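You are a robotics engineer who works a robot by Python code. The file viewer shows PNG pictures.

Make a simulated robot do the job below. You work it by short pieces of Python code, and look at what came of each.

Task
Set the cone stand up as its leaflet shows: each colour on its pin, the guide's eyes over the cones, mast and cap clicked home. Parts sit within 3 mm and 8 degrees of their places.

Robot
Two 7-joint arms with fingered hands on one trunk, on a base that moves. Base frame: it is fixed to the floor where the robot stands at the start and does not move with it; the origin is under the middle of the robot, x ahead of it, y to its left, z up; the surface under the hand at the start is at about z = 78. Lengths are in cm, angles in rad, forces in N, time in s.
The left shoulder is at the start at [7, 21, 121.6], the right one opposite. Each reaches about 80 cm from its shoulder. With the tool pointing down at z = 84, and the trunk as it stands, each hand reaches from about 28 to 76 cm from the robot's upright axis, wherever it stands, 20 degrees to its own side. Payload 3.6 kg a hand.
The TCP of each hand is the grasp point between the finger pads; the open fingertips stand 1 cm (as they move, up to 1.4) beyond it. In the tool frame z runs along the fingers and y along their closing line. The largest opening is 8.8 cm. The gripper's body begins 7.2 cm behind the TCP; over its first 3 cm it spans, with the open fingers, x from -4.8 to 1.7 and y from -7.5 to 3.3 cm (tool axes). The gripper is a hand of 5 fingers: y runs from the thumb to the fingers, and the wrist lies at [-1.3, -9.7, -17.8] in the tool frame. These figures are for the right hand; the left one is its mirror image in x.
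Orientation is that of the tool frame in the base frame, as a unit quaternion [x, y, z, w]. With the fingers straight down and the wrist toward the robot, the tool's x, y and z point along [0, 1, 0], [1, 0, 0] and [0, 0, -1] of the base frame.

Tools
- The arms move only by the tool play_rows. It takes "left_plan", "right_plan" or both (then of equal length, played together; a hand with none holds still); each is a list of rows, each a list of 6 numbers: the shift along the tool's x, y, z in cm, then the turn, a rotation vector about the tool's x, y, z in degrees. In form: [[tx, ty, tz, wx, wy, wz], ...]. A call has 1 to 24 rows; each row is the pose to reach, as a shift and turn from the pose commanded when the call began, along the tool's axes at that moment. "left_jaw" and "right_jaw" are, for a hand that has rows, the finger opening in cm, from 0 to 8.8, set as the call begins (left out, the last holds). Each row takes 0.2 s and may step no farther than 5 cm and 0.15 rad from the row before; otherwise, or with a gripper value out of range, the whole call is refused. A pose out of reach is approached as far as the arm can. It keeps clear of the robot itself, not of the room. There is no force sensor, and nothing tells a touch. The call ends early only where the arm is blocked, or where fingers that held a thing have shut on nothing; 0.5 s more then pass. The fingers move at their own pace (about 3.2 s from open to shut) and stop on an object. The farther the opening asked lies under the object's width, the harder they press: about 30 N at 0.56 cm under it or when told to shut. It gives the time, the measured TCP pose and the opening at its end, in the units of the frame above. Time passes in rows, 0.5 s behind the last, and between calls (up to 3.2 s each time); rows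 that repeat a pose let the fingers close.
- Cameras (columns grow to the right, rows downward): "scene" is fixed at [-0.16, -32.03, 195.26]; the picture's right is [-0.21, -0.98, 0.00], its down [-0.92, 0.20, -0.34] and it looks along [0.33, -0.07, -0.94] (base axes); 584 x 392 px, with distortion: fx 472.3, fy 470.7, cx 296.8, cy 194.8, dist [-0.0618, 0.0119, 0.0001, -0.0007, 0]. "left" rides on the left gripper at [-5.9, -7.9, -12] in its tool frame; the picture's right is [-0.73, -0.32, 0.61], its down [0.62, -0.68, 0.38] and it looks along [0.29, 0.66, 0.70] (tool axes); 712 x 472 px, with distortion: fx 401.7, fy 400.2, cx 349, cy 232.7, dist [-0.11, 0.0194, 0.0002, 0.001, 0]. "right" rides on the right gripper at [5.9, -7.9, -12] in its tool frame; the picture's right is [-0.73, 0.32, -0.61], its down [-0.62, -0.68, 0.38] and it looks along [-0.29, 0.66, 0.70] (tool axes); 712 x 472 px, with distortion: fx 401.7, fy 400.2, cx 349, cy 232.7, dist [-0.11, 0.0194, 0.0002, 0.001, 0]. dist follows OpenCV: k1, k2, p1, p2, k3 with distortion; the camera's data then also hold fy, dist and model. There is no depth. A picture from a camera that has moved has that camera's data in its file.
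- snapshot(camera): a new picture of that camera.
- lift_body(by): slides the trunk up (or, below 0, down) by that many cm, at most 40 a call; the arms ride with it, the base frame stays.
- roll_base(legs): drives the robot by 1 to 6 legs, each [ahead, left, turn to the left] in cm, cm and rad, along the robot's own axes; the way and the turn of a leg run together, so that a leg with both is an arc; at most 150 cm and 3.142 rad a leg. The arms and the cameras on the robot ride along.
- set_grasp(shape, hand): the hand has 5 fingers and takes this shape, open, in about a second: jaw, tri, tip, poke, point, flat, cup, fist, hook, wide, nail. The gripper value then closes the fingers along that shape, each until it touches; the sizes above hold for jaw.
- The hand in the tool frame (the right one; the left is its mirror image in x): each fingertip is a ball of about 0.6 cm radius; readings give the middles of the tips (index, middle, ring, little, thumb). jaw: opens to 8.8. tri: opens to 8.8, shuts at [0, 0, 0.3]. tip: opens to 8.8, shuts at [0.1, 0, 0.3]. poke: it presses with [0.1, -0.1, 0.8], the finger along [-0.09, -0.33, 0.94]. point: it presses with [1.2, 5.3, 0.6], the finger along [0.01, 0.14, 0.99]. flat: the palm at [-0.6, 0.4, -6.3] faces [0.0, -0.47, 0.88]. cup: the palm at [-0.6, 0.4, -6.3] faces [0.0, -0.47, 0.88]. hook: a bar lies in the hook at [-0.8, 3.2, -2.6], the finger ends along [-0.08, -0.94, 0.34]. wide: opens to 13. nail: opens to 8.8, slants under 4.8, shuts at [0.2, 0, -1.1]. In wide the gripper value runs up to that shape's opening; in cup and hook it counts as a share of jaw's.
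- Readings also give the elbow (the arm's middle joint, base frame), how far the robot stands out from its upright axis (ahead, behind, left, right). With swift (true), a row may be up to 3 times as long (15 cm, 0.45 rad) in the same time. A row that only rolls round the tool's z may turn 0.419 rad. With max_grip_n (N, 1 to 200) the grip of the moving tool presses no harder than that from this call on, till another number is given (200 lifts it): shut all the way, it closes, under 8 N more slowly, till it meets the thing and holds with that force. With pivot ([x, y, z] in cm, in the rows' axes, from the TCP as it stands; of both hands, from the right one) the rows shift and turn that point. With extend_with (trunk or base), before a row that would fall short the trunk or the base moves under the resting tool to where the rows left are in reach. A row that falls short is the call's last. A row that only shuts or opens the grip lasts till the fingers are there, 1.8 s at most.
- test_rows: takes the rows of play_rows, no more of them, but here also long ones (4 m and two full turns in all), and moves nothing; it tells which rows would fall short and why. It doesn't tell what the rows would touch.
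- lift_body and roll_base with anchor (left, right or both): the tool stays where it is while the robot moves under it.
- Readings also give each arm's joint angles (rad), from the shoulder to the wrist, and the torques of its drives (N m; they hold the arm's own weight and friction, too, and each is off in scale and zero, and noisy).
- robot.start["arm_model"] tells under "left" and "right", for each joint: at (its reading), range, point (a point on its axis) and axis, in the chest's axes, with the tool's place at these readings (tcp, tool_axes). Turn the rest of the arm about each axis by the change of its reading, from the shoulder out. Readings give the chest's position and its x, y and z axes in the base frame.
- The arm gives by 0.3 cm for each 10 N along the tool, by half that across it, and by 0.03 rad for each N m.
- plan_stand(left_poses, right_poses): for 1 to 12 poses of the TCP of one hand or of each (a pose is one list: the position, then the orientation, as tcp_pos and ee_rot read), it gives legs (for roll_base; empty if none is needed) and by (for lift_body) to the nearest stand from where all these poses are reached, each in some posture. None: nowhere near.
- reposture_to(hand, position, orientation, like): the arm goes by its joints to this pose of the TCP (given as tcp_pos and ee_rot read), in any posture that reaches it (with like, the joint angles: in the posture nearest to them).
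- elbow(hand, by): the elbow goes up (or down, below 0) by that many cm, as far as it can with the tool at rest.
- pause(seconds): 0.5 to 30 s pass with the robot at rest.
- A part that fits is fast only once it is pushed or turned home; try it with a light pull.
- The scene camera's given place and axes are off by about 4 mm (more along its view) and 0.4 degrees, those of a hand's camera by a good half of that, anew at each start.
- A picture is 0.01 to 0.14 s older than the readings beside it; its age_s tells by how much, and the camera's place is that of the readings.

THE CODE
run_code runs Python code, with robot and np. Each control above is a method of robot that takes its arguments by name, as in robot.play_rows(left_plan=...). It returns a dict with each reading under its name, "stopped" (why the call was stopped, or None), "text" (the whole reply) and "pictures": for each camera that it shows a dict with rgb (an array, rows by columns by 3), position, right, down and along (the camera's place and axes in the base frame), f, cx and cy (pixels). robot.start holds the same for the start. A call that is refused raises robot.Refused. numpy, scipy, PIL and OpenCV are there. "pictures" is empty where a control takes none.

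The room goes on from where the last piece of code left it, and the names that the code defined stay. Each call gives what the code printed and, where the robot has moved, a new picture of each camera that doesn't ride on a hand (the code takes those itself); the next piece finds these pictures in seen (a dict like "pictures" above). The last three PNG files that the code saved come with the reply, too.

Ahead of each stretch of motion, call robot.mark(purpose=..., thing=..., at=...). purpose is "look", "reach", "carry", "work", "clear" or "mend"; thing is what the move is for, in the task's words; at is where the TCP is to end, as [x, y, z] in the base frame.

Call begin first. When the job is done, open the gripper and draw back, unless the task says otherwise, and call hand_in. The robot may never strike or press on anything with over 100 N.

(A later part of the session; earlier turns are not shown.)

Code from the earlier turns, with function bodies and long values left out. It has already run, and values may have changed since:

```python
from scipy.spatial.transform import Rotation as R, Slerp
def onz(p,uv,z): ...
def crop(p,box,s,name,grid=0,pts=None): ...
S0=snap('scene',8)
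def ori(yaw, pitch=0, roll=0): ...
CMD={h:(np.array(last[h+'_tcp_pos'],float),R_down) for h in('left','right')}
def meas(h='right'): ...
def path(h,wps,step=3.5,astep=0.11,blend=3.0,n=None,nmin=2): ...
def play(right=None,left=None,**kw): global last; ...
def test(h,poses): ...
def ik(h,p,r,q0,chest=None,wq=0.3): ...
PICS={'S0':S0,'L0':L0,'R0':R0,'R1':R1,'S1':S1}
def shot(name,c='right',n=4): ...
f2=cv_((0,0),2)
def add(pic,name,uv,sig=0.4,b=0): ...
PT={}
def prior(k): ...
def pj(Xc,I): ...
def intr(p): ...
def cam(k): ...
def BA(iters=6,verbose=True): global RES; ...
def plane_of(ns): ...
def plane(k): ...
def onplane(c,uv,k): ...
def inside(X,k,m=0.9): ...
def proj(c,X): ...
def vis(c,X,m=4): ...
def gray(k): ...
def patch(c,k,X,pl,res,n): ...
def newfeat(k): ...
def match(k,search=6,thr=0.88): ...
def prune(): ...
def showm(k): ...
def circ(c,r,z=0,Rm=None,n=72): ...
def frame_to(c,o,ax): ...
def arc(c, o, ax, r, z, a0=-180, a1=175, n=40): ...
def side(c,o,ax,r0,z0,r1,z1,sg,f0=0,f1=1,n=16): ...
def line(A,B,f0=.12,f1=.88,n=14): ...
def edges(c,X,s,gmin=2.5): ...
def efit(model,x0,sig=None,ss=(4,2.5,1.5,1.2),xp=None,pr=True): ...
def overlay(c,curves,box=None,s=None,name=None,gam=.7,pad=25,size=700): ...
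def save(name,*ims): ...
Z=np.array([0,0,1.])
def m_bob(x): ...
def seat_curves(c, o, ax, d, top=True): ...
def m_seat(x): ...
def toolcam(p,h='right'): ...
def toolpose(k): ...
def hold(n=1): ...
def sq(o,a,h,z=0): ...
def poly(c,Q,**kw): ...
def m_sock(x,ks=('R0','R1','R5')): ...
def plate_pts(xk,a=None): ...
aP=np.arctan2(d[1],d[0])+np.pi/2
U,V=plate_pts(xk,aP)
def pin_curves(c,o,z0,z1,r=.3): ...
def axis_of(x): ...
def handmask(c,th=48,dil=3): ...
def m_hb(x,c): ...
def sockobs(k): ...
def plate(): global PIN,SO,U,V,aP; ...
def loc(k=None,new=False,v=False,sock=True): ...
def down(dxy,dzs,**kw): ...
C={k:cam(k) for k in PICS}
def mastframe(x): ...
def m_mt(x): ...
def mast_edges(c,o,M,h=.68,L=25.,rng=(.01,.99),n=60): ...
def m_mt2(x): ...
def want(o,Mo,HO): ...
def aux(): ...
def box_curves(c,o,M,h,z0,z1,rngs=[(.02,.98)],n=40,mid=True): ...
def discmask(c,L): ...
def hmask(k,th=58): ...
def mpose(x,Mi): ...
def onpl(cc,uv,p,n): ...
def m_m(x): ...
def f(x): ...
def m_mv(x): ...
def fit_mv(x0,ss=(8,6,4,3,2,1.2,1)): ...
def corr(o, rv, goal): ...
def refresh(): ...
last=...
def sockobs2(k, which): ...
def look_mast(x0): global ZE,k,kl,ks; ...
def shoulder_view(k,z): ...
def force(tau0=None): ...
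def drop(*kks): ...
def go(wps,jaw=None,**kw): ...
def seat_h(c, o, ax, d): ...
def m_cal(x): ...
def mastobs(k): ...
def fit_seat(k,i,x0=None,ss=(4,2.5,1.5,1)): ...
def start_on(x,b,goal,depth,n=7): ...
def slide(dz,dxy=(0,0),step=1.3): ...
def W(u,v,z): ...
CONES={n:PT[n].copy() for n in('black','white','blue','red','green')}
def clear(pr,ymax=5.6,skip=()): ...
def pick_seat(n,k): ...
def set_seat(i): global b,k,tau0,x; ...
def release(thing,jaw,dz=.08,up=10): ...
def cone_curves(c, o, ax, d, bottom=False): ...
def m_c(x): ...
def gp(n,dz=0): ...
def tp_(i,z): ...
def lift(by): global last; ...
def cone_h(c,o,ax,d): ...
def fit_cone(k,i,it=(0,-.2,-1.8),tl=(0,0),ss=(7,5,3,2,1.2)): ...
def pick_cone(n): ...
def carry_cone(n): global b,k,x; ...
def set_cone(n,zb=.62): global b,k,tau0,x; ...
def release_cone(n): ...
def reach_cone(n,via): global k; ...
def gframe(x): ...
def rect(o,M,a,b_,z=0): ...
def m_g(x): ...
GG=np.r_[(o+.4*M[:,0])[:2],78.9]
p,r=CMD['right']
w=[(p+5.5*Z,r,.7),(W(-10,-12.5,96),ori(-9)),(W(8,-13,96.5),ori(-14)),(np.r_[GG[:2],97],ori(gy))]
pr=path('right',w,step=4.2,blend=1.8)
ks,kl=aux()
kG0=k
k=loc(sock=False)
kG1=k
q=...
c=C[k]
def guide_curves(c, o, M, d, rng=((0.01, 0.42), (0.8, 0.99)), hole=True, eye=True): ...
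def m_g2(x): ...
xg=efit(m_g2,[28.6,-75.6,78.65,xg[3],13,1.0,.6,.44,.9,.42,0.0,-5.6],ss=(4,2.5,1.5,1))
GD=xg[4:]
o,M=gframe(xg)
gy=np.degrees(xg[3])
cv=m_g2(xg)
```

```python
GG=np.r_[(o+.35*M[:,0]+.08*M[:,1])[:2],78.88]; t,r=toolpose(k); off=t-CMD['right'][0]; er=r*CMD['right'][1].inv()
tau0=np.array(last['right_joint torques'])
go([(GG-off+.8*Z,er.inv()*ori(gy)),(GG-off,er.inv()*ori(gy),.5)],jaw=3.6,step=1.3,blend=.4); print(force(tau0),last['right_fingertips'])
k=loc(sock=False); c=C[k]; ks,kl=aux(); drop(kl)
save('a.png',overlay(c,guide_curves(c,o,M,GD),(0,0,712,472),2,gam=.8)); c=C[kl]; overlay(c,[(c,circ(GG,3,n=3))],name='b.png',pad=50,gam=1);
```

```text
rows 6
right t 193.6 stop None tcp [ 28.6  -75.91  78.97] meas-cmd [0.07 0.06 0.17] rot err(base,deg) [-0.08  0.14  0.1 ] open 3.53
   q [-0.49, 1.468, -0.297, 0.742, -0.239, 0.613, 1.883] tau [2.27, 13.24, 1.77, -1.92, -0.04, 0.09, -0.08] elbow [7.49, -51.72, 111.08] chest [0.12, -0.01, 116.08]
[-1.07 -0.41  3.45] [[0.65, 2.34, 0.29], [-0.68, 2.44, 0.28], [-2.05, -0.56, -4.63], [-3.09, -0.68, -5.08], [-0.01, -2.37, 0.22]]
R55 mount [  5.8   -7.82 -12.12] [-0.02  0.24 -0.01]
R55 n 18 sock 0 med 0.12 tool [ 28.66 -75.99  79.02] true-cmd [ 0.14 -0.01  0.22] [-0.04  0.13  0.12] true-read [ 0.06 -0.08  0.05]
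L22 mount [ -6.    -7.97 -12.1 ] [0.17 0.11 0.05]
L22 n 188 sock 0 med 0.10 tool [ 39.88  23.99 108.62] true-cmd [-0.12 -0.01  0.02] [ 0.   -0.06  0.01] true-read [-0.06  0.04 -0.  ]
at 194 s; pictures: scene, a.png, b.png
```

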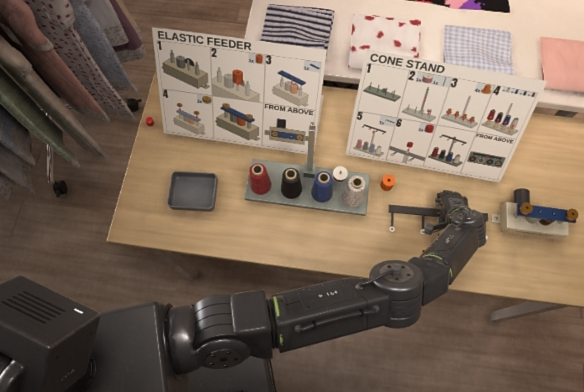

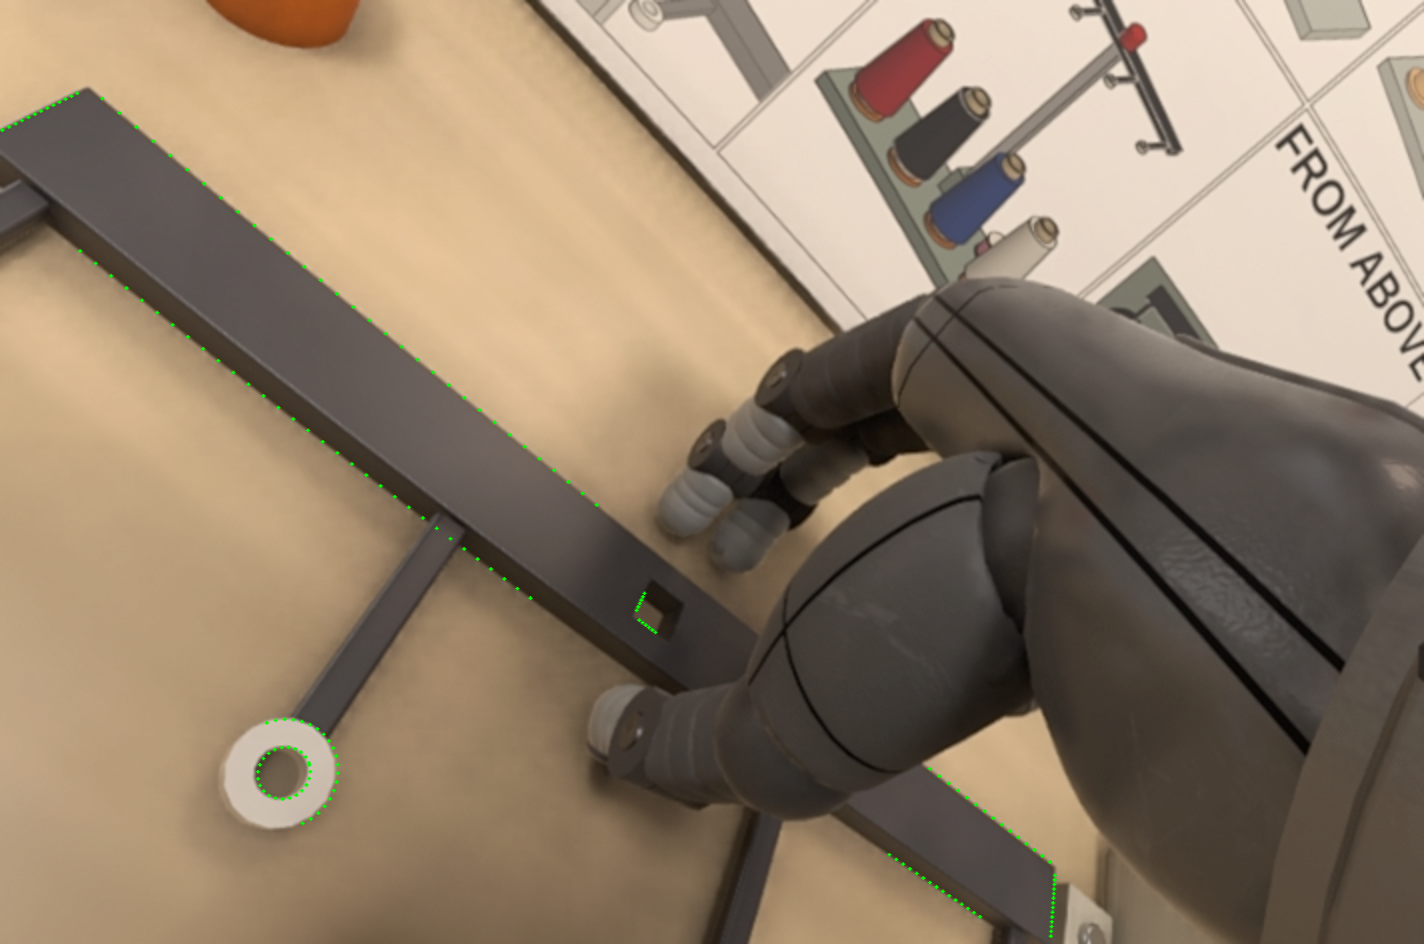

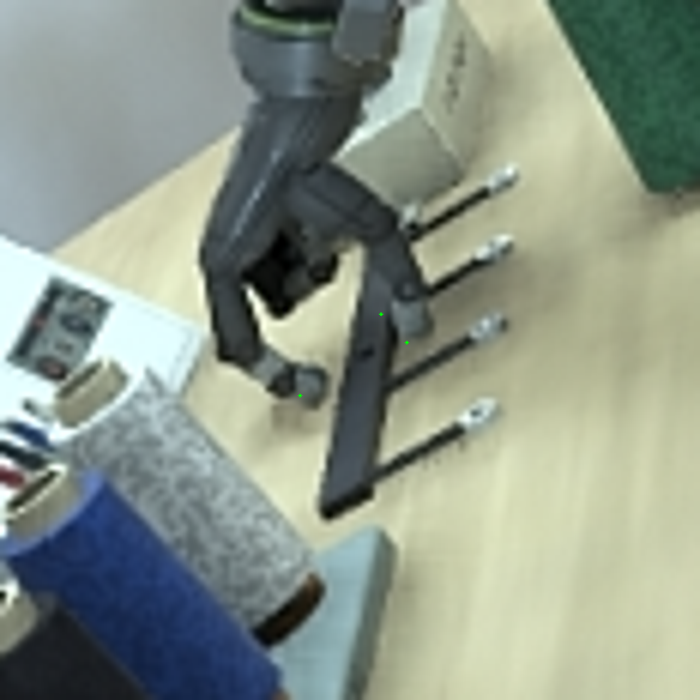

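```python
p,r=CMD['right']; r2=r*R.from_euler('x',3,degrees=True); print(r2.as_matrix()[:,1])
p2=p-.1*M[:,1]
play(right=[(p2,r2)]*6,right_jaw=0,max_grip_n=8); print(force(tau0),last['right_fingertips'])
def gpose(x): return np.array(x[:3]),(R.from_rotvec(x[3:6])*R.from_matrix(np.c_[U,V,Z])).as_matrix()
def fit_guide(k,x0,ss=(8,5,3,2,1.2,1),hole=True):
    c=C[k]; x=efit(lambda x:guide_curves(c,*gpose(x),GD,hole=False),x0,sig=[.5,.5,.3,.1,.1,.1],ss=ss,pr=False)
    x=efit(lambda x:guide_curves(c,*gpose(x),GD,hole=hole),x,sig=[.5,.5,.3,.1,.1,.1],ss=(1.5,1)); o,M=gpose(x); t,r=toolpose(k)
    print('in tool',r.inv().apply(o-t),'rot',np.degrees(x[3:6])@np.c_[U,V,Z],'tips in bar frame',((t+r.apply(np.array(PICS[k]['rd']['right_fingertips'])[[0,1,4]])-o)@M).round(2).tolist())
    return x,o,M
k=loc(sock=False); xq,o,M=fit_guide(k,[*xg[:3],0,0,xg[3]-aP]); drop(k); c=C[k]
save('a.png',overlay(c,guide_curves(c,o,M,GD),(0,0,712,472),2,gam=.8))
```

```text
[ 0.95 -0.3  -0.05]
right t 195.4 stop None tcp [ 28.52 -75.95  79.15] meas-cmd [ 0.09 -0.01  0.35] rot err(base,deg) [-0.13 -0.39  0.1 ] open 1.62
   q [-0.344, 1.456, -0.377, 0.705, -0.401, 0.66, 1.993] tau [1.73, 12.57, 1.19, -2.4, -0.31, 0.18, -0.13] elbow [8.41, -51.29, 111.08] chest [0.13, 0.04, 116.07]
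[ 1.45 -0.6   2.89] [[0.86, 1.21, 0.41], [-0.71, 1.24, 0.31], [-2.08, -0.58, -4.79], [-3.02, -0.72, -5.12], [-0.02, -1.7, 0.2]]
R56 mount [  5.84  -7.75 -12.  ] [0.03 0.3  0.04]
R56 n 12 sock 0 med 0.13 tool [ 28.61 -75.99  79.09] true-cmd [ 0.18 -0.05  0.29] [-0.02 -0.38  0.1 ] true-read [ 0.09 -0.04 -0.06]
fit [28.416, -75.576, 78.957, -0.005, 0.04, 0.039] sd [0.004, 0.003, 0.006, 0.001, 0.003, 0.0] n 131 / 178 mad 0.14
in tool [ 0.33 -0.3   0.15] rot [-2.06 -1.02  2.24] tips in bar frame [[-0.53, 1.51, -0.26], [1.04, 1.55, -0.19], [0.36, -1.4, -0.05]]
at 195 s; pictures: scene, a.png
```

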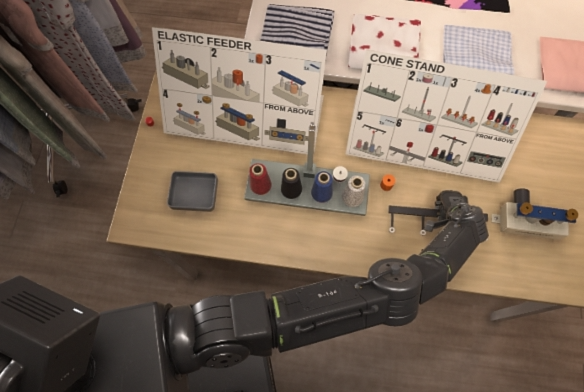

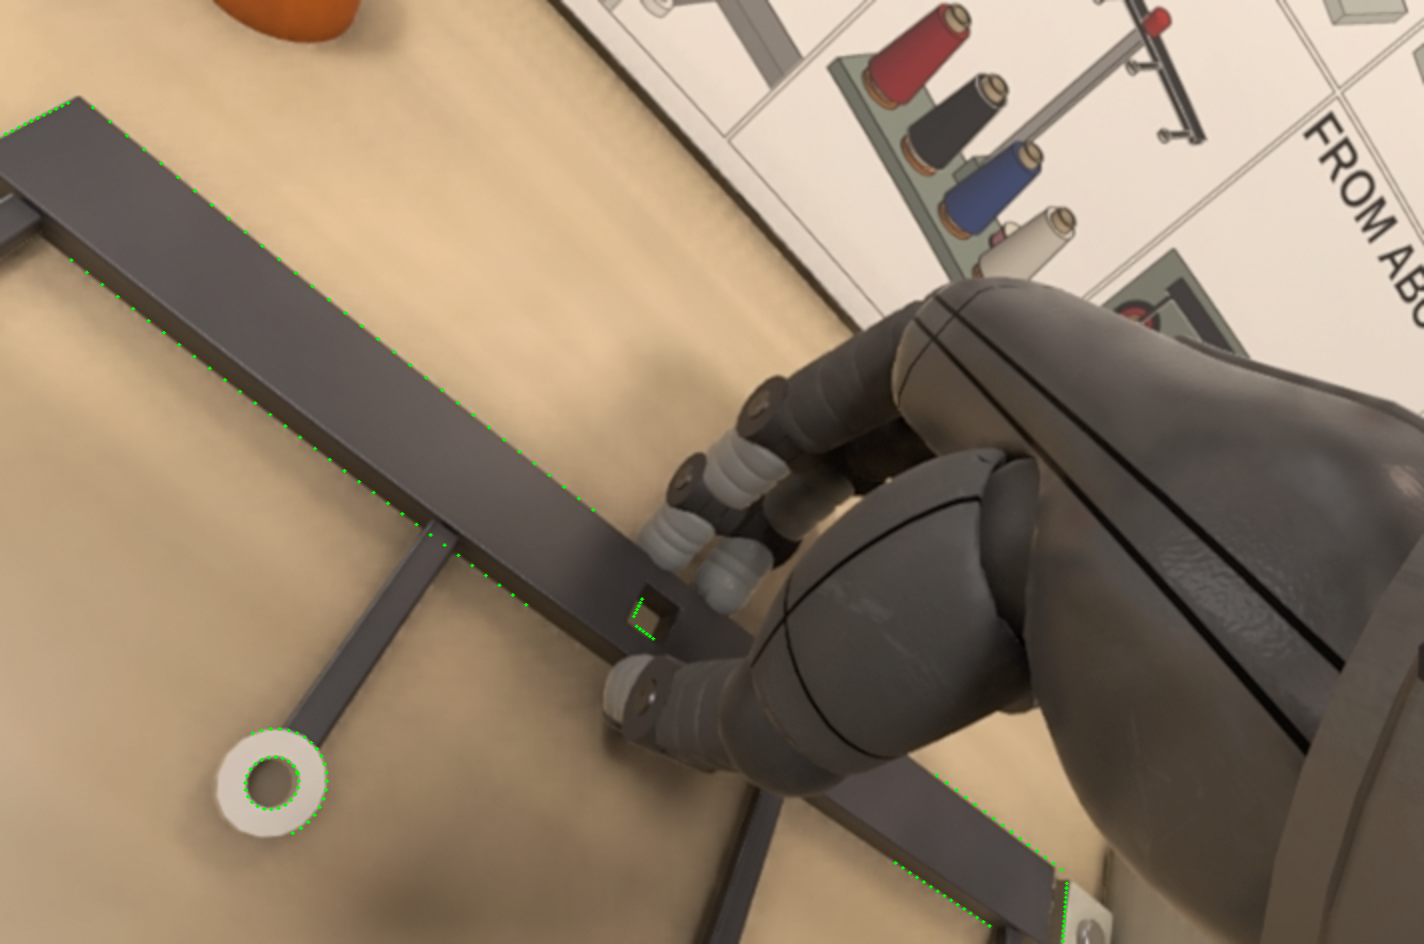

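```python
robot.mark(purpose="carry",thing="guide",at=list(W(.35,.2,105.6)))
p,r=CMD['right']; play(right=[(p+z*Z,r) for z in(.4,1.0,1.9,2.7)]); print(last['right_fingertips'])
k=loc(sock=False); t,r=toolpose(k); xq,o,M=fit_guide(k,[*(t+r.apply([.27,-.2,.3])),0,0,xg[3]-aP],ss=(6,4,3,2,1.2)); c=C[k]
save('a.png',overlay(c,guide_curves(c,o,M,GD),(0,0,712,472),2,gam=.8))
```

```text
right t 196.9 stop stopped in row 4 (right hand): the held thing left the tool; the commanded pose is now the measured one tcp [ 28.47 -75.98  81.51] meas-cmd [ 0.04 -0.04  0.01] rot err(base,deg) [ 0.17 -0.03  0.17] open 0.0
   q [-0.703, 1.658, -0.419, 0.803, 0.192, 0.632, 1.77] tau [3.31, 13.52, 2.17, -4.12, 0.34, 0.06, -0.1] elbow [10.07, -51.39, 115.42] chest [0.11, -0.1, 115.89]
clock: 196.9
left_tcp_pos: [39.78, 23.93, 108.67]
left_ee_rot: [0.958, 0.126, 0.035, 0.257]
left_opening: 8.78
left_shape: jaw
left_fingertips: [[-0.53, 4.93, 0.17], [0.91, 4.96, 0.24], [2.32, 5.01, -0.06], [3.6, 4.78, -1.63], [0.01, -4.99, 0.04]]
left_joint angles: [1.662, 1.587, -1.548, 2.063, 2.609, -0.951, -1.124]
left_joint torques: [4.47, 1.36, 3.62, 1.39, 0.59, 0.28, 0.3]
left_elbow: [9.3, 51.57, 116.21]
right_tcp_pos: [28.47, -75.98, 81.51]
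right_ee_rot: [0.805, 0.592, -0.014, -0.02]
right_opening: 0.0
right_shape: tri
right_fingertips: [[0.81, 0.32, 0.35], [-0.82, 0.4, 0.32], [-2.07, -0.59, -4.71], [-3.02, -0.72, -5.12], [-0.01, -0.77, 0.18]]
right_joint angles: [-0.703, 1.658, -0.419, 0.803, 0.192, 0.632, 1.77]
right_joint torques: [3.31, 13.52, 2.17, -4.12, 0.34, 0.06, -0.1]
right_elbow: [10.07, -51.39, 115.42]
right joints allow a turn about the tool's z of: [1.047, 0.0]
trunk travel left (down, up): [-69.5, 24.5]
robot x, y, heading: [0.05, 0.09, 0.001]
stands out: [45.0, 26.7, 57.9, 81.8]
chest position: [0.11, -0.1, 115.89]
chest axes: [[1.0, 0.0, -0.0013], [0.0, 1.0, 0.0007], [0.0013, -0.0007, 1.0]]
stopped in row 4 (right hand): the held thing left the tool; the commanded pose is now the measured one
[[0.81, 0.32, 0.35], [-0.82, 0.4, 0.32], [-2.07, -0.59, -4.71], [-3.02, -0.72, -5.12], [-0.01, -0.77, 0.18]]
R57 mount [  5.87  -7.7  -12.05] [-0.02  0.1   0.05]
R57 n 23 sock 0 med 0.06 tool [ 28.51 -76.05  81.51] true-cmd [ 0.08 -0.11  0.02] [0.15 0.01 0.12] true-read [ 0.04 -0.07  0.  ]
fit [28.434, -75.755, 81.1, -0.007, -0.054, 0.027] sd [0.008, 0.019, 0.027, 0.007, 0.017, 0.001] n 27 / 178 mad 0.11
in tool [ 0.26 -0.14  0.42] rot [3.06 0.69 1.54] tips in bar frame [[-0.56, 0.45, 0.02], [1.07, 0.56, 0.06], [0.28, -0.6, 0.31]]
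at 197 s; pictures: scene, a.png
```

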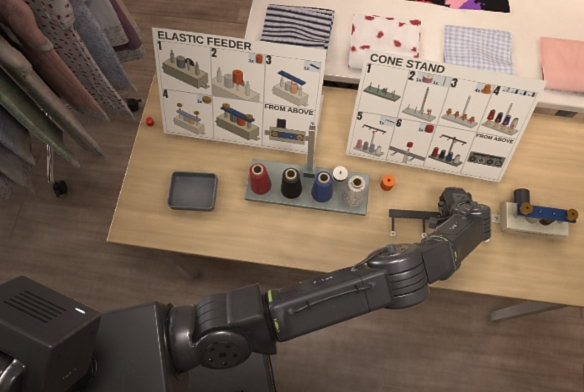

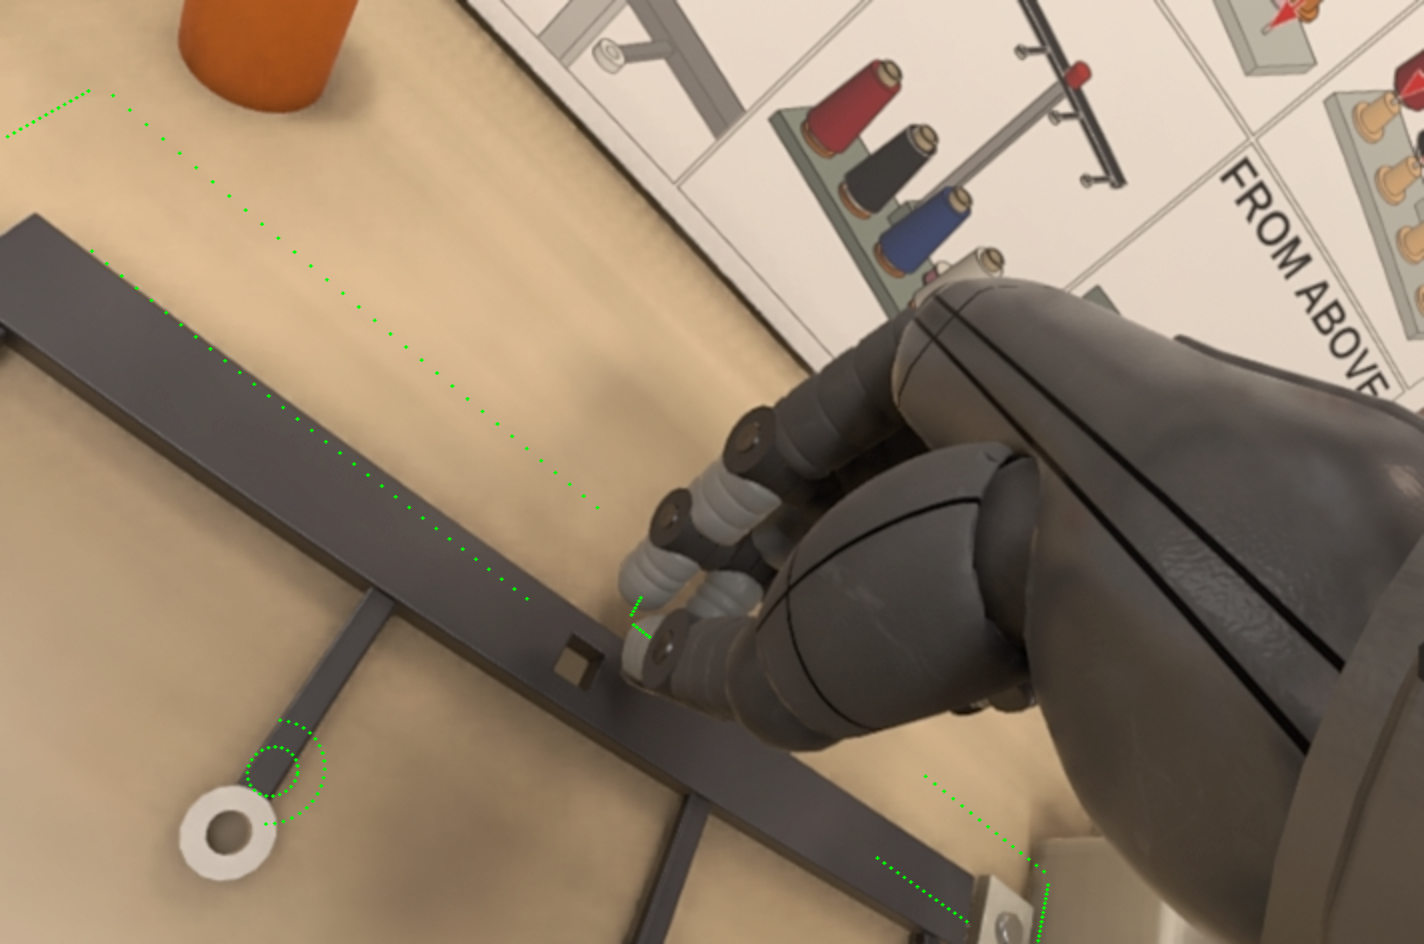

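```python
CMD['right']=meas()
c=C[k]; a=onz(c,f2(36,213),78.78); b_=onz(c,f2(972,876),78.78); h=onz(c,f2(579,661),78.78); print(a,b_,np.linalg.norm(a-b_),h)
ang=np.arctan2((b_-a)[1],(b_-a)[0])+np.pi/2
xq=efit(lambda x:guide_curves(c,*gpose(x),GD),[*h,0,0,ang-aP],sig=[.5,.5,.1,.002,.002,.1],ss=(2.5,1.5,1)); o,M=gpose(xq); gy=np.degrees(aP+xq[5]); print(gy)
shot('S23','scene',6); C['S23']=cam('S23')
save('a.png',overlay(c,guide_curves(c,o,M,GD),(420,372,520,472)),overlay(C['S23'],poly(C['S23'],rect(o,M,13,1)),(460,170,560,270),gam=1))
print(np.abs(S23['rgb'][195:240,500:580].astype(float)-S0['rgb'][195:240,500:580]).mean())
crop(PICS['R55'],(270,220,430,400),7,'b.png')
```

```text
[ 32.25 -63.29  78.78] [ 25.29 -88.19  78.78] 25.84780538679146 [ 27.86 -75.49  78.78]
fit [27.837, -75.52, 78.764, -0.0, 0.001, 0.073] sd [0.003, 0.003, 0.007, 0.001, 0.002, 0.0] n 163 / 178 mad 0.09
-15.571767214799864
1.291111111111111
at 197 s; pictures: a.png, b.png
```

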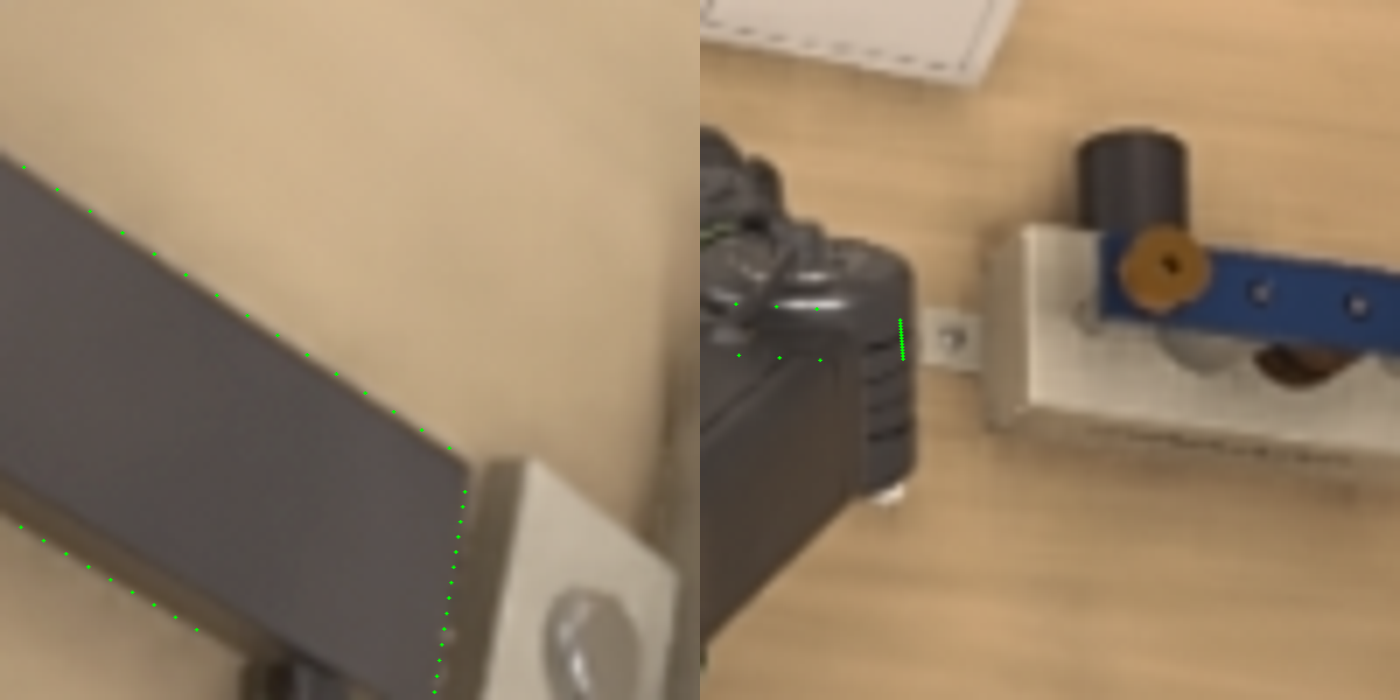

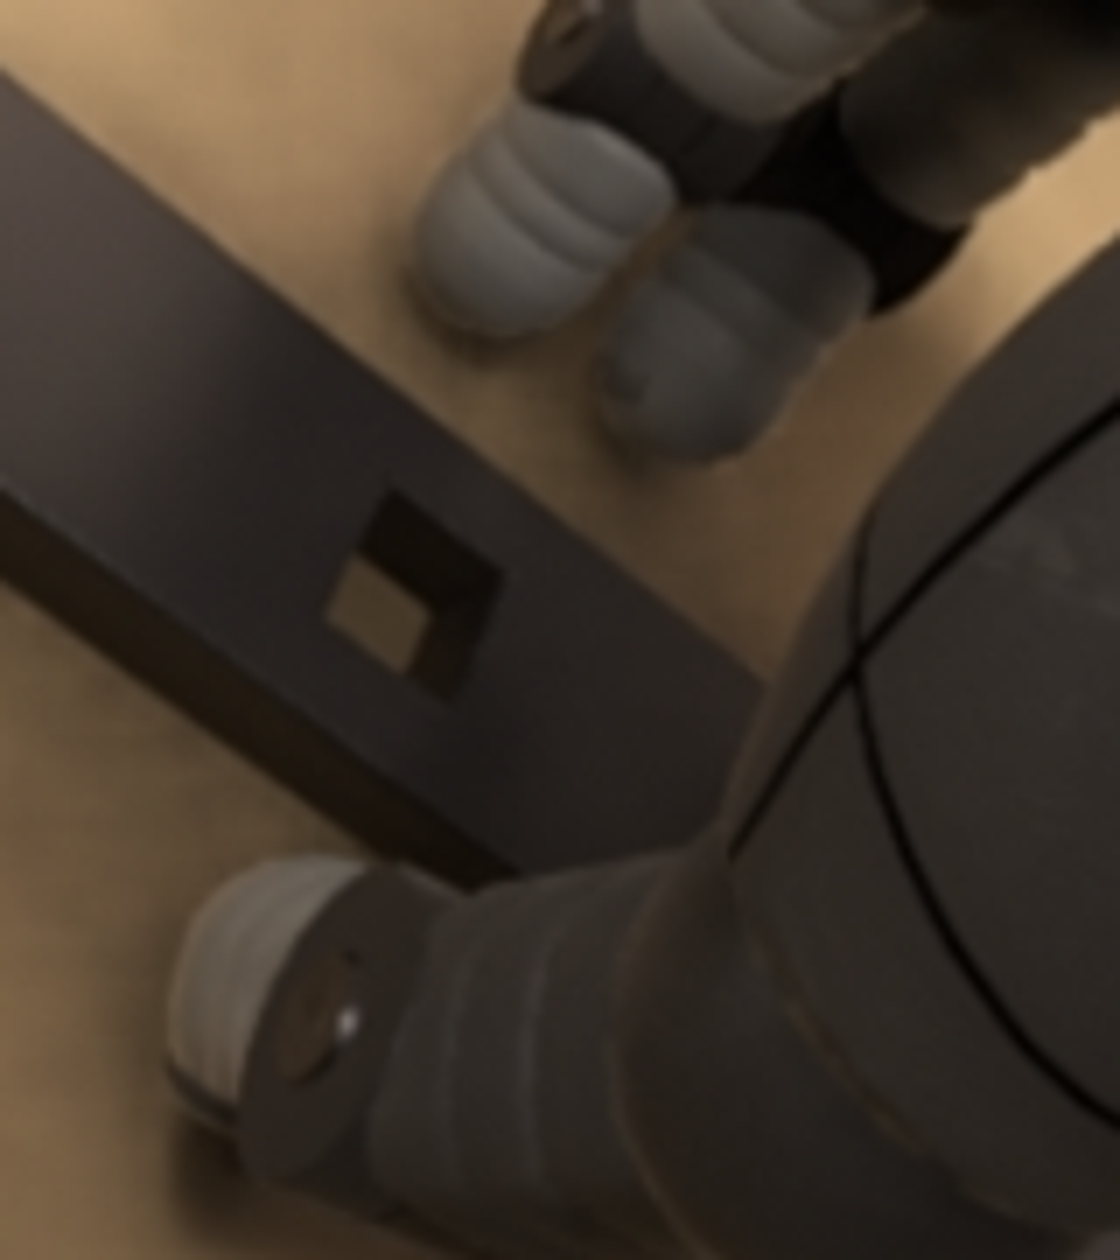

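```python
GG=np.r_[(o+.3*M[:,0]+.12*M[:,1])[:2],78.8]; t,r=toolpose(k); off=t-CMD['right'][0]; er=r*CMD['right'][1].inv(); rg=er.inv()*ori(gy,4.5)
robot.mark(purpose="mend",thing="guide",at=list(GG))
go([(GG-off+1.6*Z,rg),(GG-off,rg,.6)],jaw=3.1,step=1.0,astep=.05,blend=.3); print(force(tau0),last['right_fingertips'])
def rel(k):
    # hand pose against the resting bar
    c=C[k]; x=efit(lambda x:guide_curves(c,*gpose(x),GD),xq,sig=[.5,.5,.3,.01,.01,.1],ss=(3,2,1.2,1)); o,M=gpose(x); t,r=toolpose(k)
    print('tips in bar frame',((t+r.apply(np.array(PICS[k]['rd']['right_fingertips'])[[0,1,4]])-o)@M).round(2).tolist(),np.degrees(x[3:6])); return x
k=loc(sock=False); x=rel(k); drop(k); c=C[k]
save('a.png',overlay(c,guide_curves(c,*gpose(x),GD),(0,0,712,472),2,gam=.8))
```

```text
rows 7
right t 198.9 stop None tcp [ 27.9  -75.83  79.14] meas-cmd [ 0.06 -0.06  0.34] rot err(base,deg) [ 0.18  0.01 -0.24] open 3.14
   q [-0.492, 1.545, -0.565, 0.78, 0.333, 0.627, 1.518] tau [2.13, 11.39, 1.33, -2.28, -0.05, 0.06, -0.1] elbow [8.32, -51.67, 112.65] chest [-0.02, 0.06, 115.92]
[-1.04 -0.6   5.18] [[0.81, 2.22, 0.31], [-0.8, 2.11, 0.22], [-2.07, -0.59, -4.71], [-3.02, -0.72, -5.12], [-0.01, -2.15, 0.14]]
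R58 mount [  6.04  -7.93 -12.13] [ 0.09  0.17 -0.14]
R58 n 25 sock 0 med 0.07 tool [ 27.88 -75.81  79.2 ] true-cmd [ 0.05 -0.04  0.4 ] [ 0.1   0.1  -0.15] true-read [-0.02  0.02  0.06]
fit [27.819, -75.513, 78.778, -0.002, -0.006, 0.073] sd [0.004, 0.003, 0.006, 0.001, 0.002, 0.0] n 174 / 178 mad 0.08
tips in bar frame [[-0.54, 2.38, 0.27], [1.07, 2.26, 0.35], [0.27, -1.99, 0.13]] [-0.12 -0.33  4.2 ]
at 199 s; pictures: scene, a.png
```

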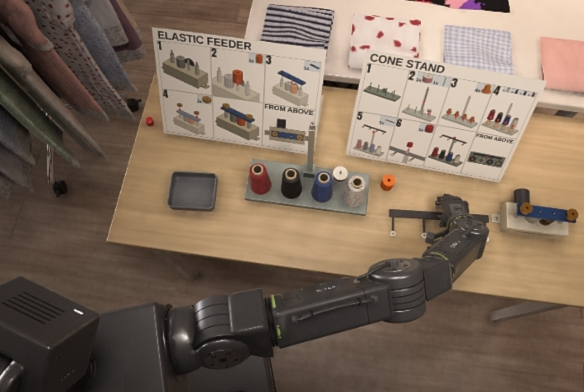

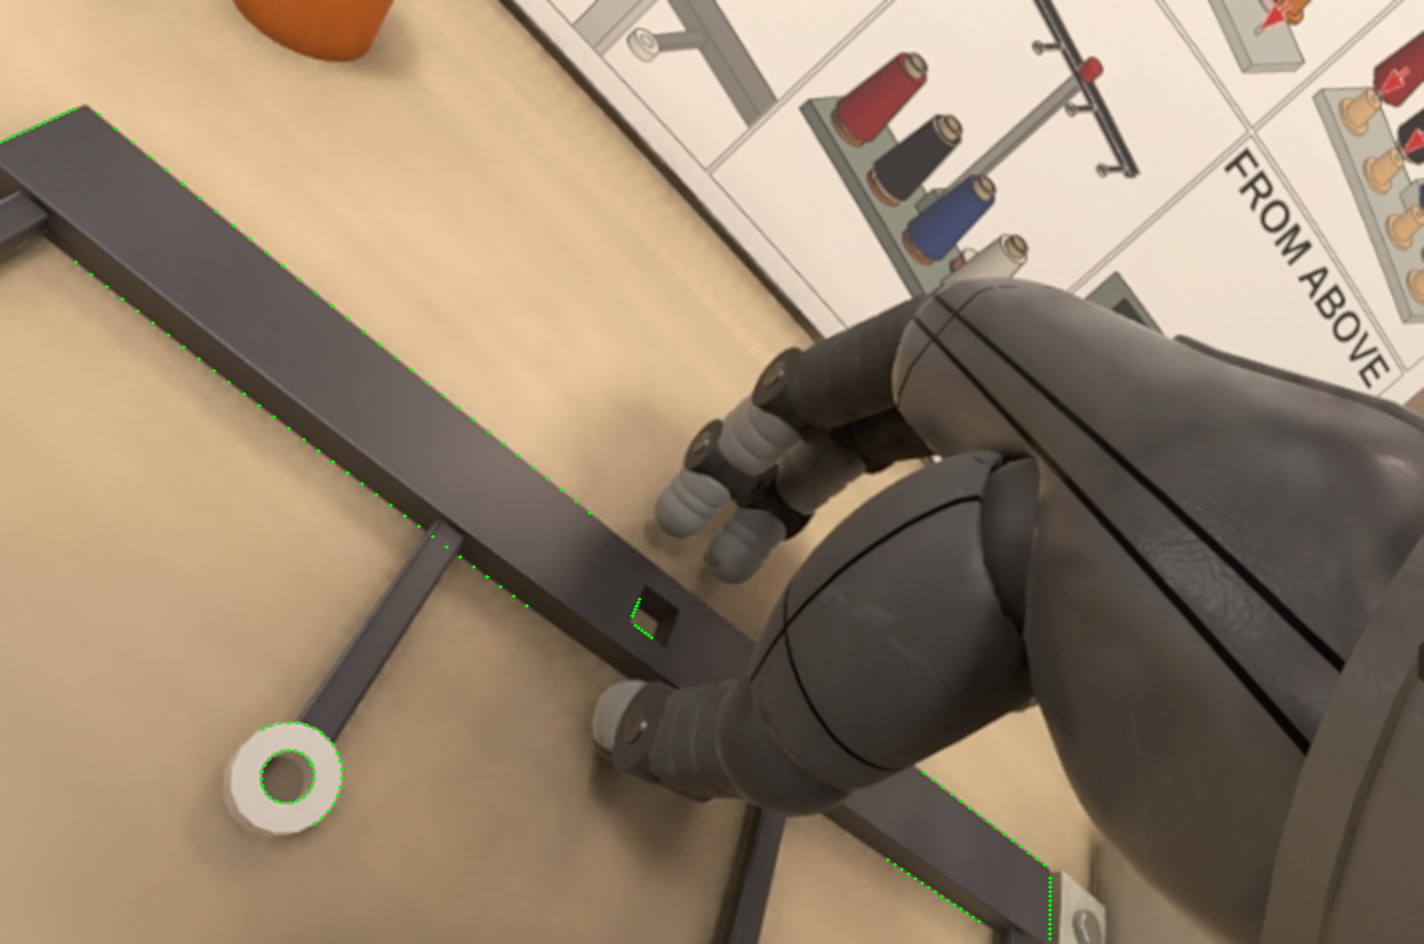

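```python
rg=er.inv()*ori(gy); P1=np.r_[(o+.2*M[:,0])[:2],80.3]-off
robot.mark(purpose="mend",thing="guide",at=list(P1))
go([(P1,rg)],step=1.5)
last=robot.set_grasp(shape='nail',hand='right'); print(last['right_opening'],last['right_fingertips'])
play(right=hold(1),right_jaw=3.2); print(last['right_fingertips'])
k=loc(sock=False); x=rel(k); drop(k); c=C[k]; ks,kl=aux(); drop(kl)
save('a.png',overlay(c,guide_curves(c,*gpose(x),GD),(0,0,712,472),2,gam=.8)); c=C[kl]; overlay(c,[(c,circ(GG,3,n=3))],name='b.png',pad=40,gam=1);
```

```text
rows 3
right t 200.2 stop None tcp [ 27.86 -75.65  80.28] meas-cmd [ 0.11 -0.01 -0.02] rot err(base,deg) [-0.1   0.13 -0.16] open 3.17
   q [-0.536, 1.628, -0.602, 0.829, 0.321, 0.621, 1.606] tau [2.66, 15.27, 1.84, -3.54, 0.33, 0.06, -0.09] elbow [8.72, -51.56, 114.52] chest [0.26, -0.09, 116.01]
8.22 [[0.08, 4.94, 0.19], [-0.73, -0.33, -3.81], [-2.07, -0.59, -4.71], [-3.02, -0.72, -5.12], [0.06, -5.01, 0.17]]
right t 203.1 stop None tcp [ 27.84 -75.64  80.28] meas-cmd [ 0.09  0.   -0.02] rot err(base,deg) [-0.1   0.13 -0.16] open 3.23
   q [-0.536, 1.628, -0.602, 0.829, 0.323, 0.621, 1.604] tau [3.14, 14.8, 2.04, -3.74, 0.29, 0.11, -0.08] elbow [9.15, -51.75, 114.69] chest [0.26, -0.08, 116.01]
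[[0.13, 2.22, -0.96], [-0.65, -0.32, -3.89], [-2.07, -0.59, -4.71], [-3.12, -0.63, -5.17], [0.06, -2.31, -1.23]]
R59 mount [  5.88  -7.86 -12.07] [0.02 0.16 0.1 ]
R59 n 23 sock 0 med 0.04 tool [ 27.79 -75.66  80.35] true-cmd [ 0.04 -0.02  0.06] [-0.14  0.13 -0.21] true-read [-0.05 -0.02  0.07]
fit [27.827, -75.509, 78.795, -0.001, -0.001, 0.073] sd [0.004, 0.003, 0.008, 0.001, 0.002, 0.0] n 171 / 178 mad 0.08
tips in bar frame [[0.03, 2.23, 2.51], [0.8, -0.31, 5.45], [0.09, -2.3, 2.79]] [-0.08 -0.06  4.16]
L23 mount [ -6.    -7.83 -11.9 ] [ 0.2   0.23 -0.02]
L23 n 188 sock 0 med 0.10 tool [ 39.93  23.91 108.65] true-cmd [-0.07 -0.09  0.05] [ 0.07 -0.01 -0.  ] true-read [-0.01 -0.   -0.06]
at 203 s; pictures: scene, a.png, b.png
```

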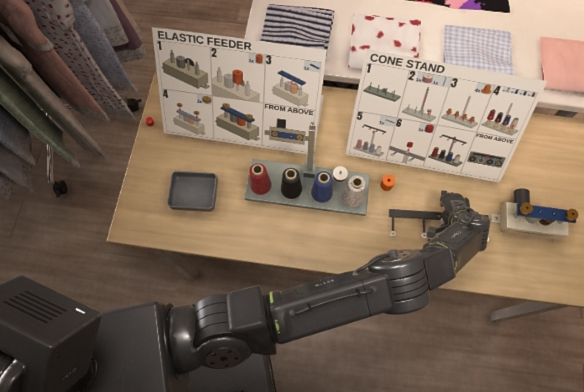

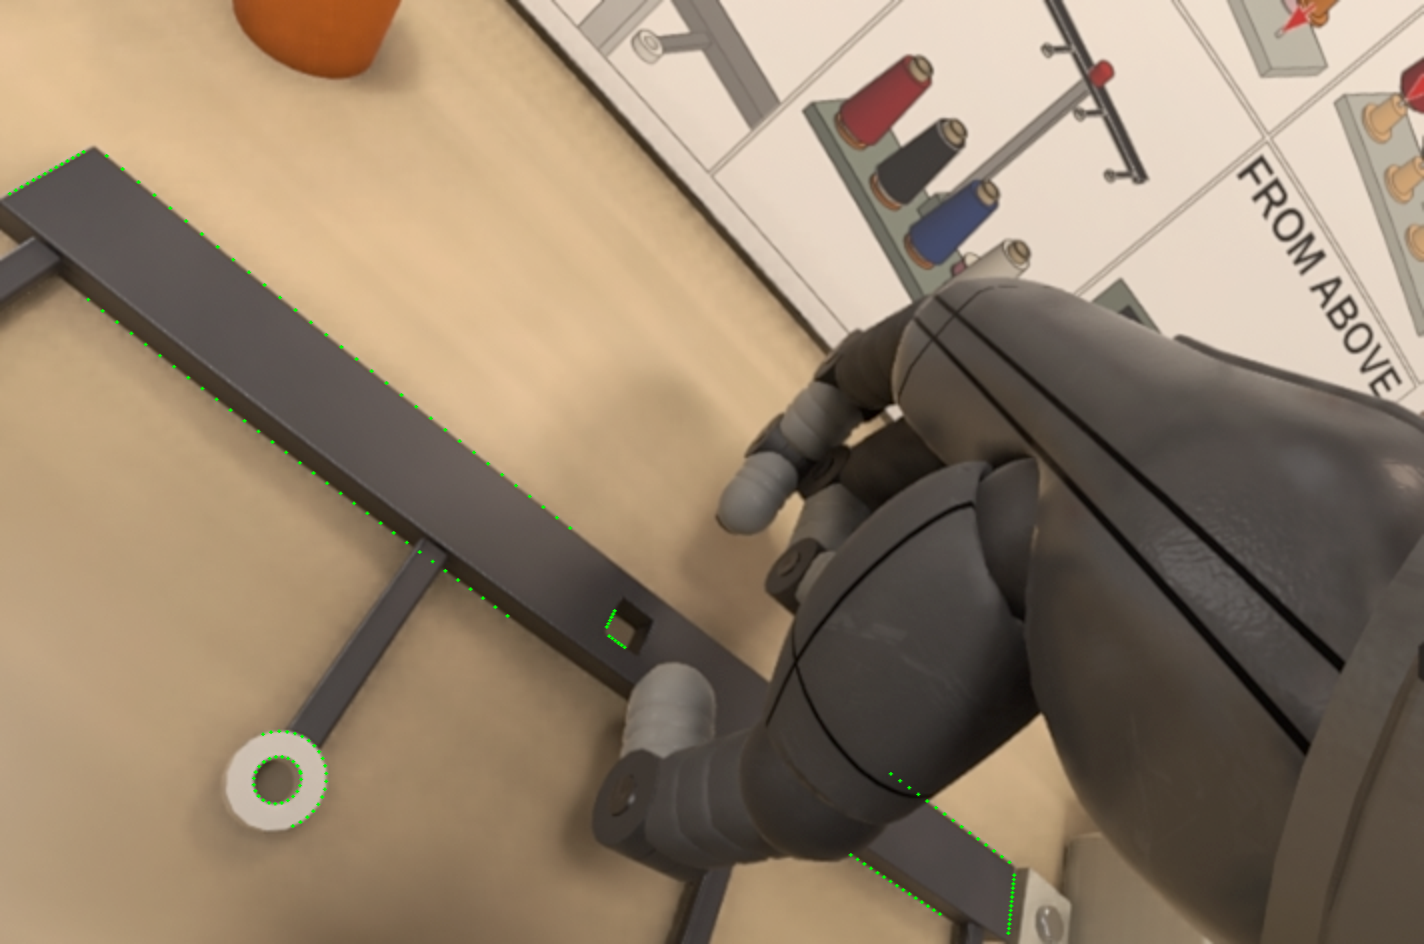

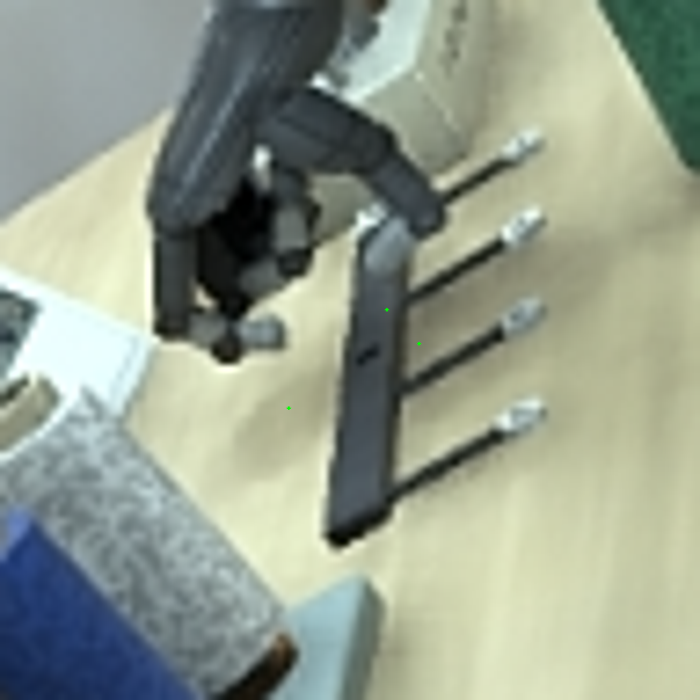

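```python
tau0=np.array(last['right_joint torques']); p,r=CMD['right']
robot.mark(purpose="mend",thing="guide",at=[p[0],p[1],77.4])
down((0.03,0),[.6,1.6,2.4,2.75,2.92]); print(force(tau0),last['right_fingertips'])
k=loc(sock=False); x=rel(k); drop(k); c=C[k]; a1=overlay(c,guide_curves(c,*gpose(x),GD),(240,210,460,430),gam=.7)
play(right=hold(1),right_jaw=0,max_grip_n=5); print(force(tau0),last['right_fingertips'])
k=loc(sock=False); xq2,o2,M2=fit_guide(k,x,ss=(4,3,2,1.2),hole=False); drop(k); c=C[k]
save('a.png',a1,overlay(c,guide_curves(c,o2,M2,GD),(240,210,460,430),gam=.7))
```

```text
right t 204.6 stop None tcp [ 27.72 -75.68  77.41] meas-cmd [-0.06 -0.04  0.03] rot err(base,deg) [-0.19  0.06 -0.16] open 3.26
   q [-0.339, 1.449, -0.492, 0.703, -0.147, 0.637, 1.784] tau [1.41, 14.65, 2.01, -2.24, 0.07, -0.06, -0.15] elbow [7.82, -51.34, 110.24] chest [0.13, -0.04, 116.01]
[-0.72  0.87  3.3 ] [[0.02, 2.23, -1.21], [-0.65, -0.32, -3.89], [-2.07, -0.59, -4.71], [-3.12, -0.63, -5.17], [0.06, -2.31, -1.23]]
R60 mount [  5.99  -7.79 -12.29] [-0.15  0.27 -0.02]
R60 n 11 sock 0 med 0.15 tool [ 27.83 -75.68  77.55] true-cmd [ 0.05 -0.04  0.17] [-0.17 -0.01 -0.14] true-read [0.11 0.   0.14]
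fit [27.804, -75.503, 78.796, -0.002, -0.004, 0.073] sd [0.004, 0.003, 0.007, 0.0, 0.002, 0.0] n 170 / 178 mad 0.08
tips in bar frame [[0.14, 2.3, -0.05], [0.8, -0.24, 2.64], [0.09, -2.24, -0.01]] [-0.1  -0.25  4.19]
right t 206.4 stop None tcp [ 27.69 -75.72  77.37] meas-cmd [-0.09 -0.08 -0.01] rot err(base,deg) [-0.28 -0.01 -0.16] open 1.72
   q [-0.339, 1.449, -0.494, 0.705, -0.147, 0.637, 1.784] tau [1.74, 14.56, 1.95, -2.14, 0.1, 0.17, -0.09] elbow [7.82, -51.34, 110.24] chest [0.13, -0.09, 116.01]
[-0.35 -0.38  2.38] [[0.31, 1.31, -1.04], [-0.77, -0.27, -4.43], [-1.96, -0.58, -5.08], [-3.08, -0.7, -5.57], [0.12, -1.53, -1.24]]
R61 mount [  5.99  -7.75 -12.31] [-0.01  0.33  0.02]
R61 n 11 sock 0 med 0.15 tool [ 27.81 -75.72  77.5 ] true-cmd [ 0.03 -0.08  0.12] [-0.2  -0.02 -0.17] true-read [ 0.12 -0.    0.13]
fit [27.796, -75.496, 78.787, -0.002, -0.004, 0.077] sd [0.004, 0.003, 0.007, 0.0, 0.002, 0.0] n 158 / 166 mad 0.08
in tool [ 0.21 -0.07 -1.29] rot [ 0.26 -0.05  4.38] tips in bar frame [[-0.09, 1.38, -0.25], [0.98, -0.19, 3.14], [0.08, -1.46, -0.05]]
at 206 s; pictures: scene, a.png
```

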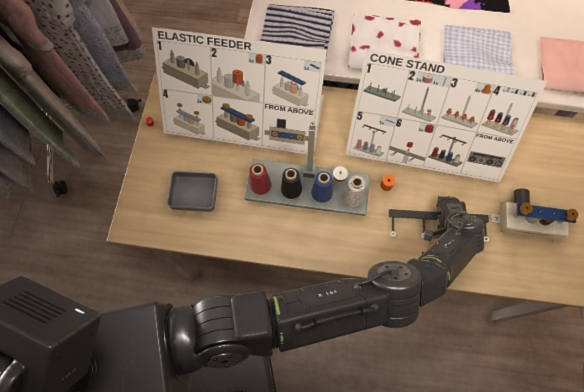

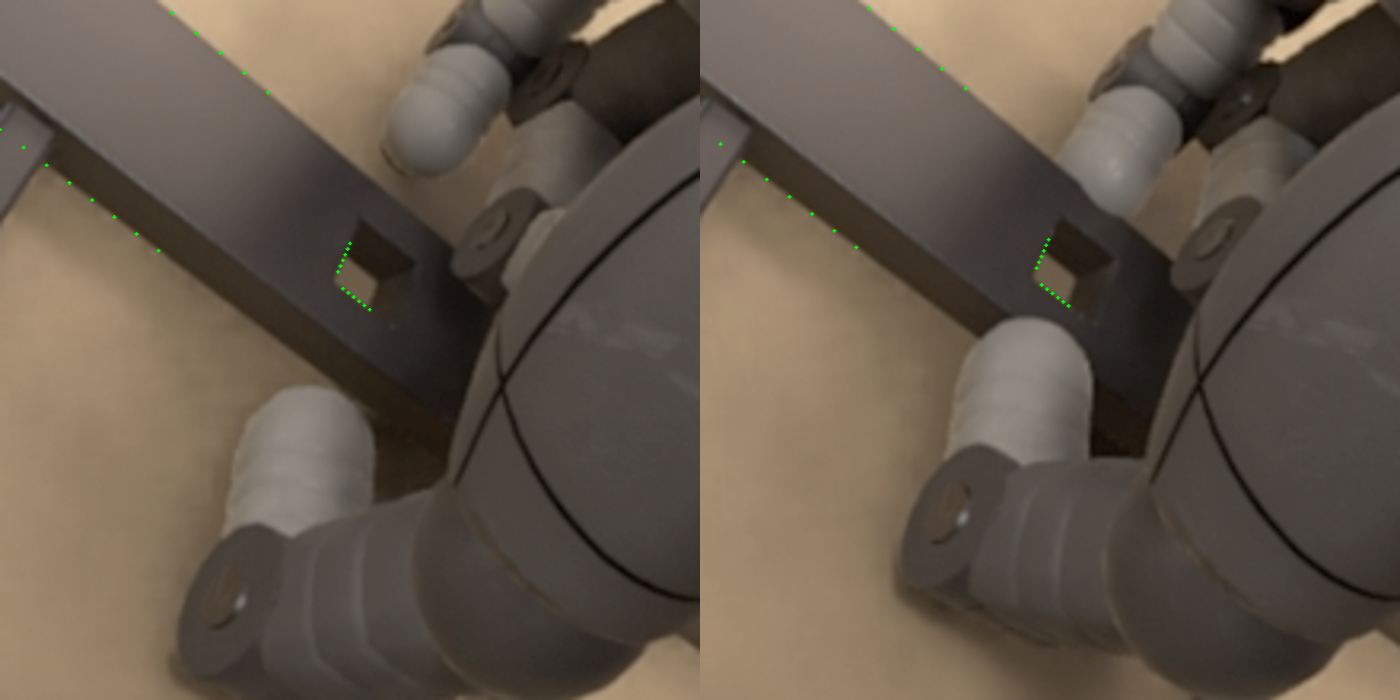

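```python
robot.mark(purpose="carry",thing="guide",at=list(W(.2,.1,104.1)))
p,r=CMD['right']; play(right=[(p+z*Z,r) for z in(.4,1.0,1.7,2.3)]); print(force(tau0),last['right_fingertips'])
k=loc(sock=False); t,r=toolpose(k); xq2,o2,M2=fit_guide(k,[*(t+r.apply([.21,-.07,-1.25])),*xq2[3:]],ss=(8,6,4,3,2,1.2),hole=False); c=C[k]; drop(k)
ks,kl=aux(); drop(kl)
save('a.png',overlay(c,guide_curves(c,o2,M2,GD),(0,0,712,472),2,gam=.8)); c=C[kl]; overlay(c,poly(c,rect(o2,M2,13,1),n=6),name='b.png',pad=30,gam=1);
```

```text
right t 207.8 stop None tcp [ 27.77 -75.7   79.61] meas-cmd [-0.01 -0.06 -0.07] rot err(base,deg) [-0.26  0.15 -0.16] open 1.66
   q [-0.553, 1.58, -0.499, 0.798, 0.187, 0.618, 1.662] tau [3.49, 15.07, 2.64, -3.82, 0.29, 0.1, -0.05] elbow [8.74, -51.55, 113.73] chest [0.06, -0.08, 115.89]
[-0.64  0.12 -0.32] [[0.21, 1.35, -1.11], [-0.74, -0.2, -4.83], [-2.05, -0.47, -5.42], [-3.08, -0.47, -5.79], [0.12, -1.53, -1.24]]
R62 mount [  5.84  -7.89 -12.09] [-0.11  0.24  0.05]
R62 n 17 sock 0 med 0.06 tool [ 27.82 -75.72  79.62] true-cmd [ 0.04 -0.08 -0.06] [-0.18  0.1  -0.17] true-read [ 0.05 -0.02  0.01]
fit [27.807, -75.524, 80.852, -0.01, 0.016, 0.064] sd [0.003, 0.002, 0.003, 0.0, 0.002, 0.0] n 162 / 166 mad 0.09
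in tool [ 0.19 -0.07 -1.24] rot [-0.66 -0.85  3.69] tips in bar frame [[-0.03, 1.42, -0.11], [0.97, -0.17, 3.58], [0.08, -1.46, -0.01]]
L24 mount [ -5.89  -7.81 -12.01] [0.1  0.09 0.07]
L24 n 188 sock 0 med 0.10 tool [ 39.89  23.9  108.65] true-cmd [-0.11 -0.1   0.05] [ 0.07 -0.04  0.01] true-read [0.04 0.03 0.05]
at 208 s; pictures: scene, a.png, b.png
```

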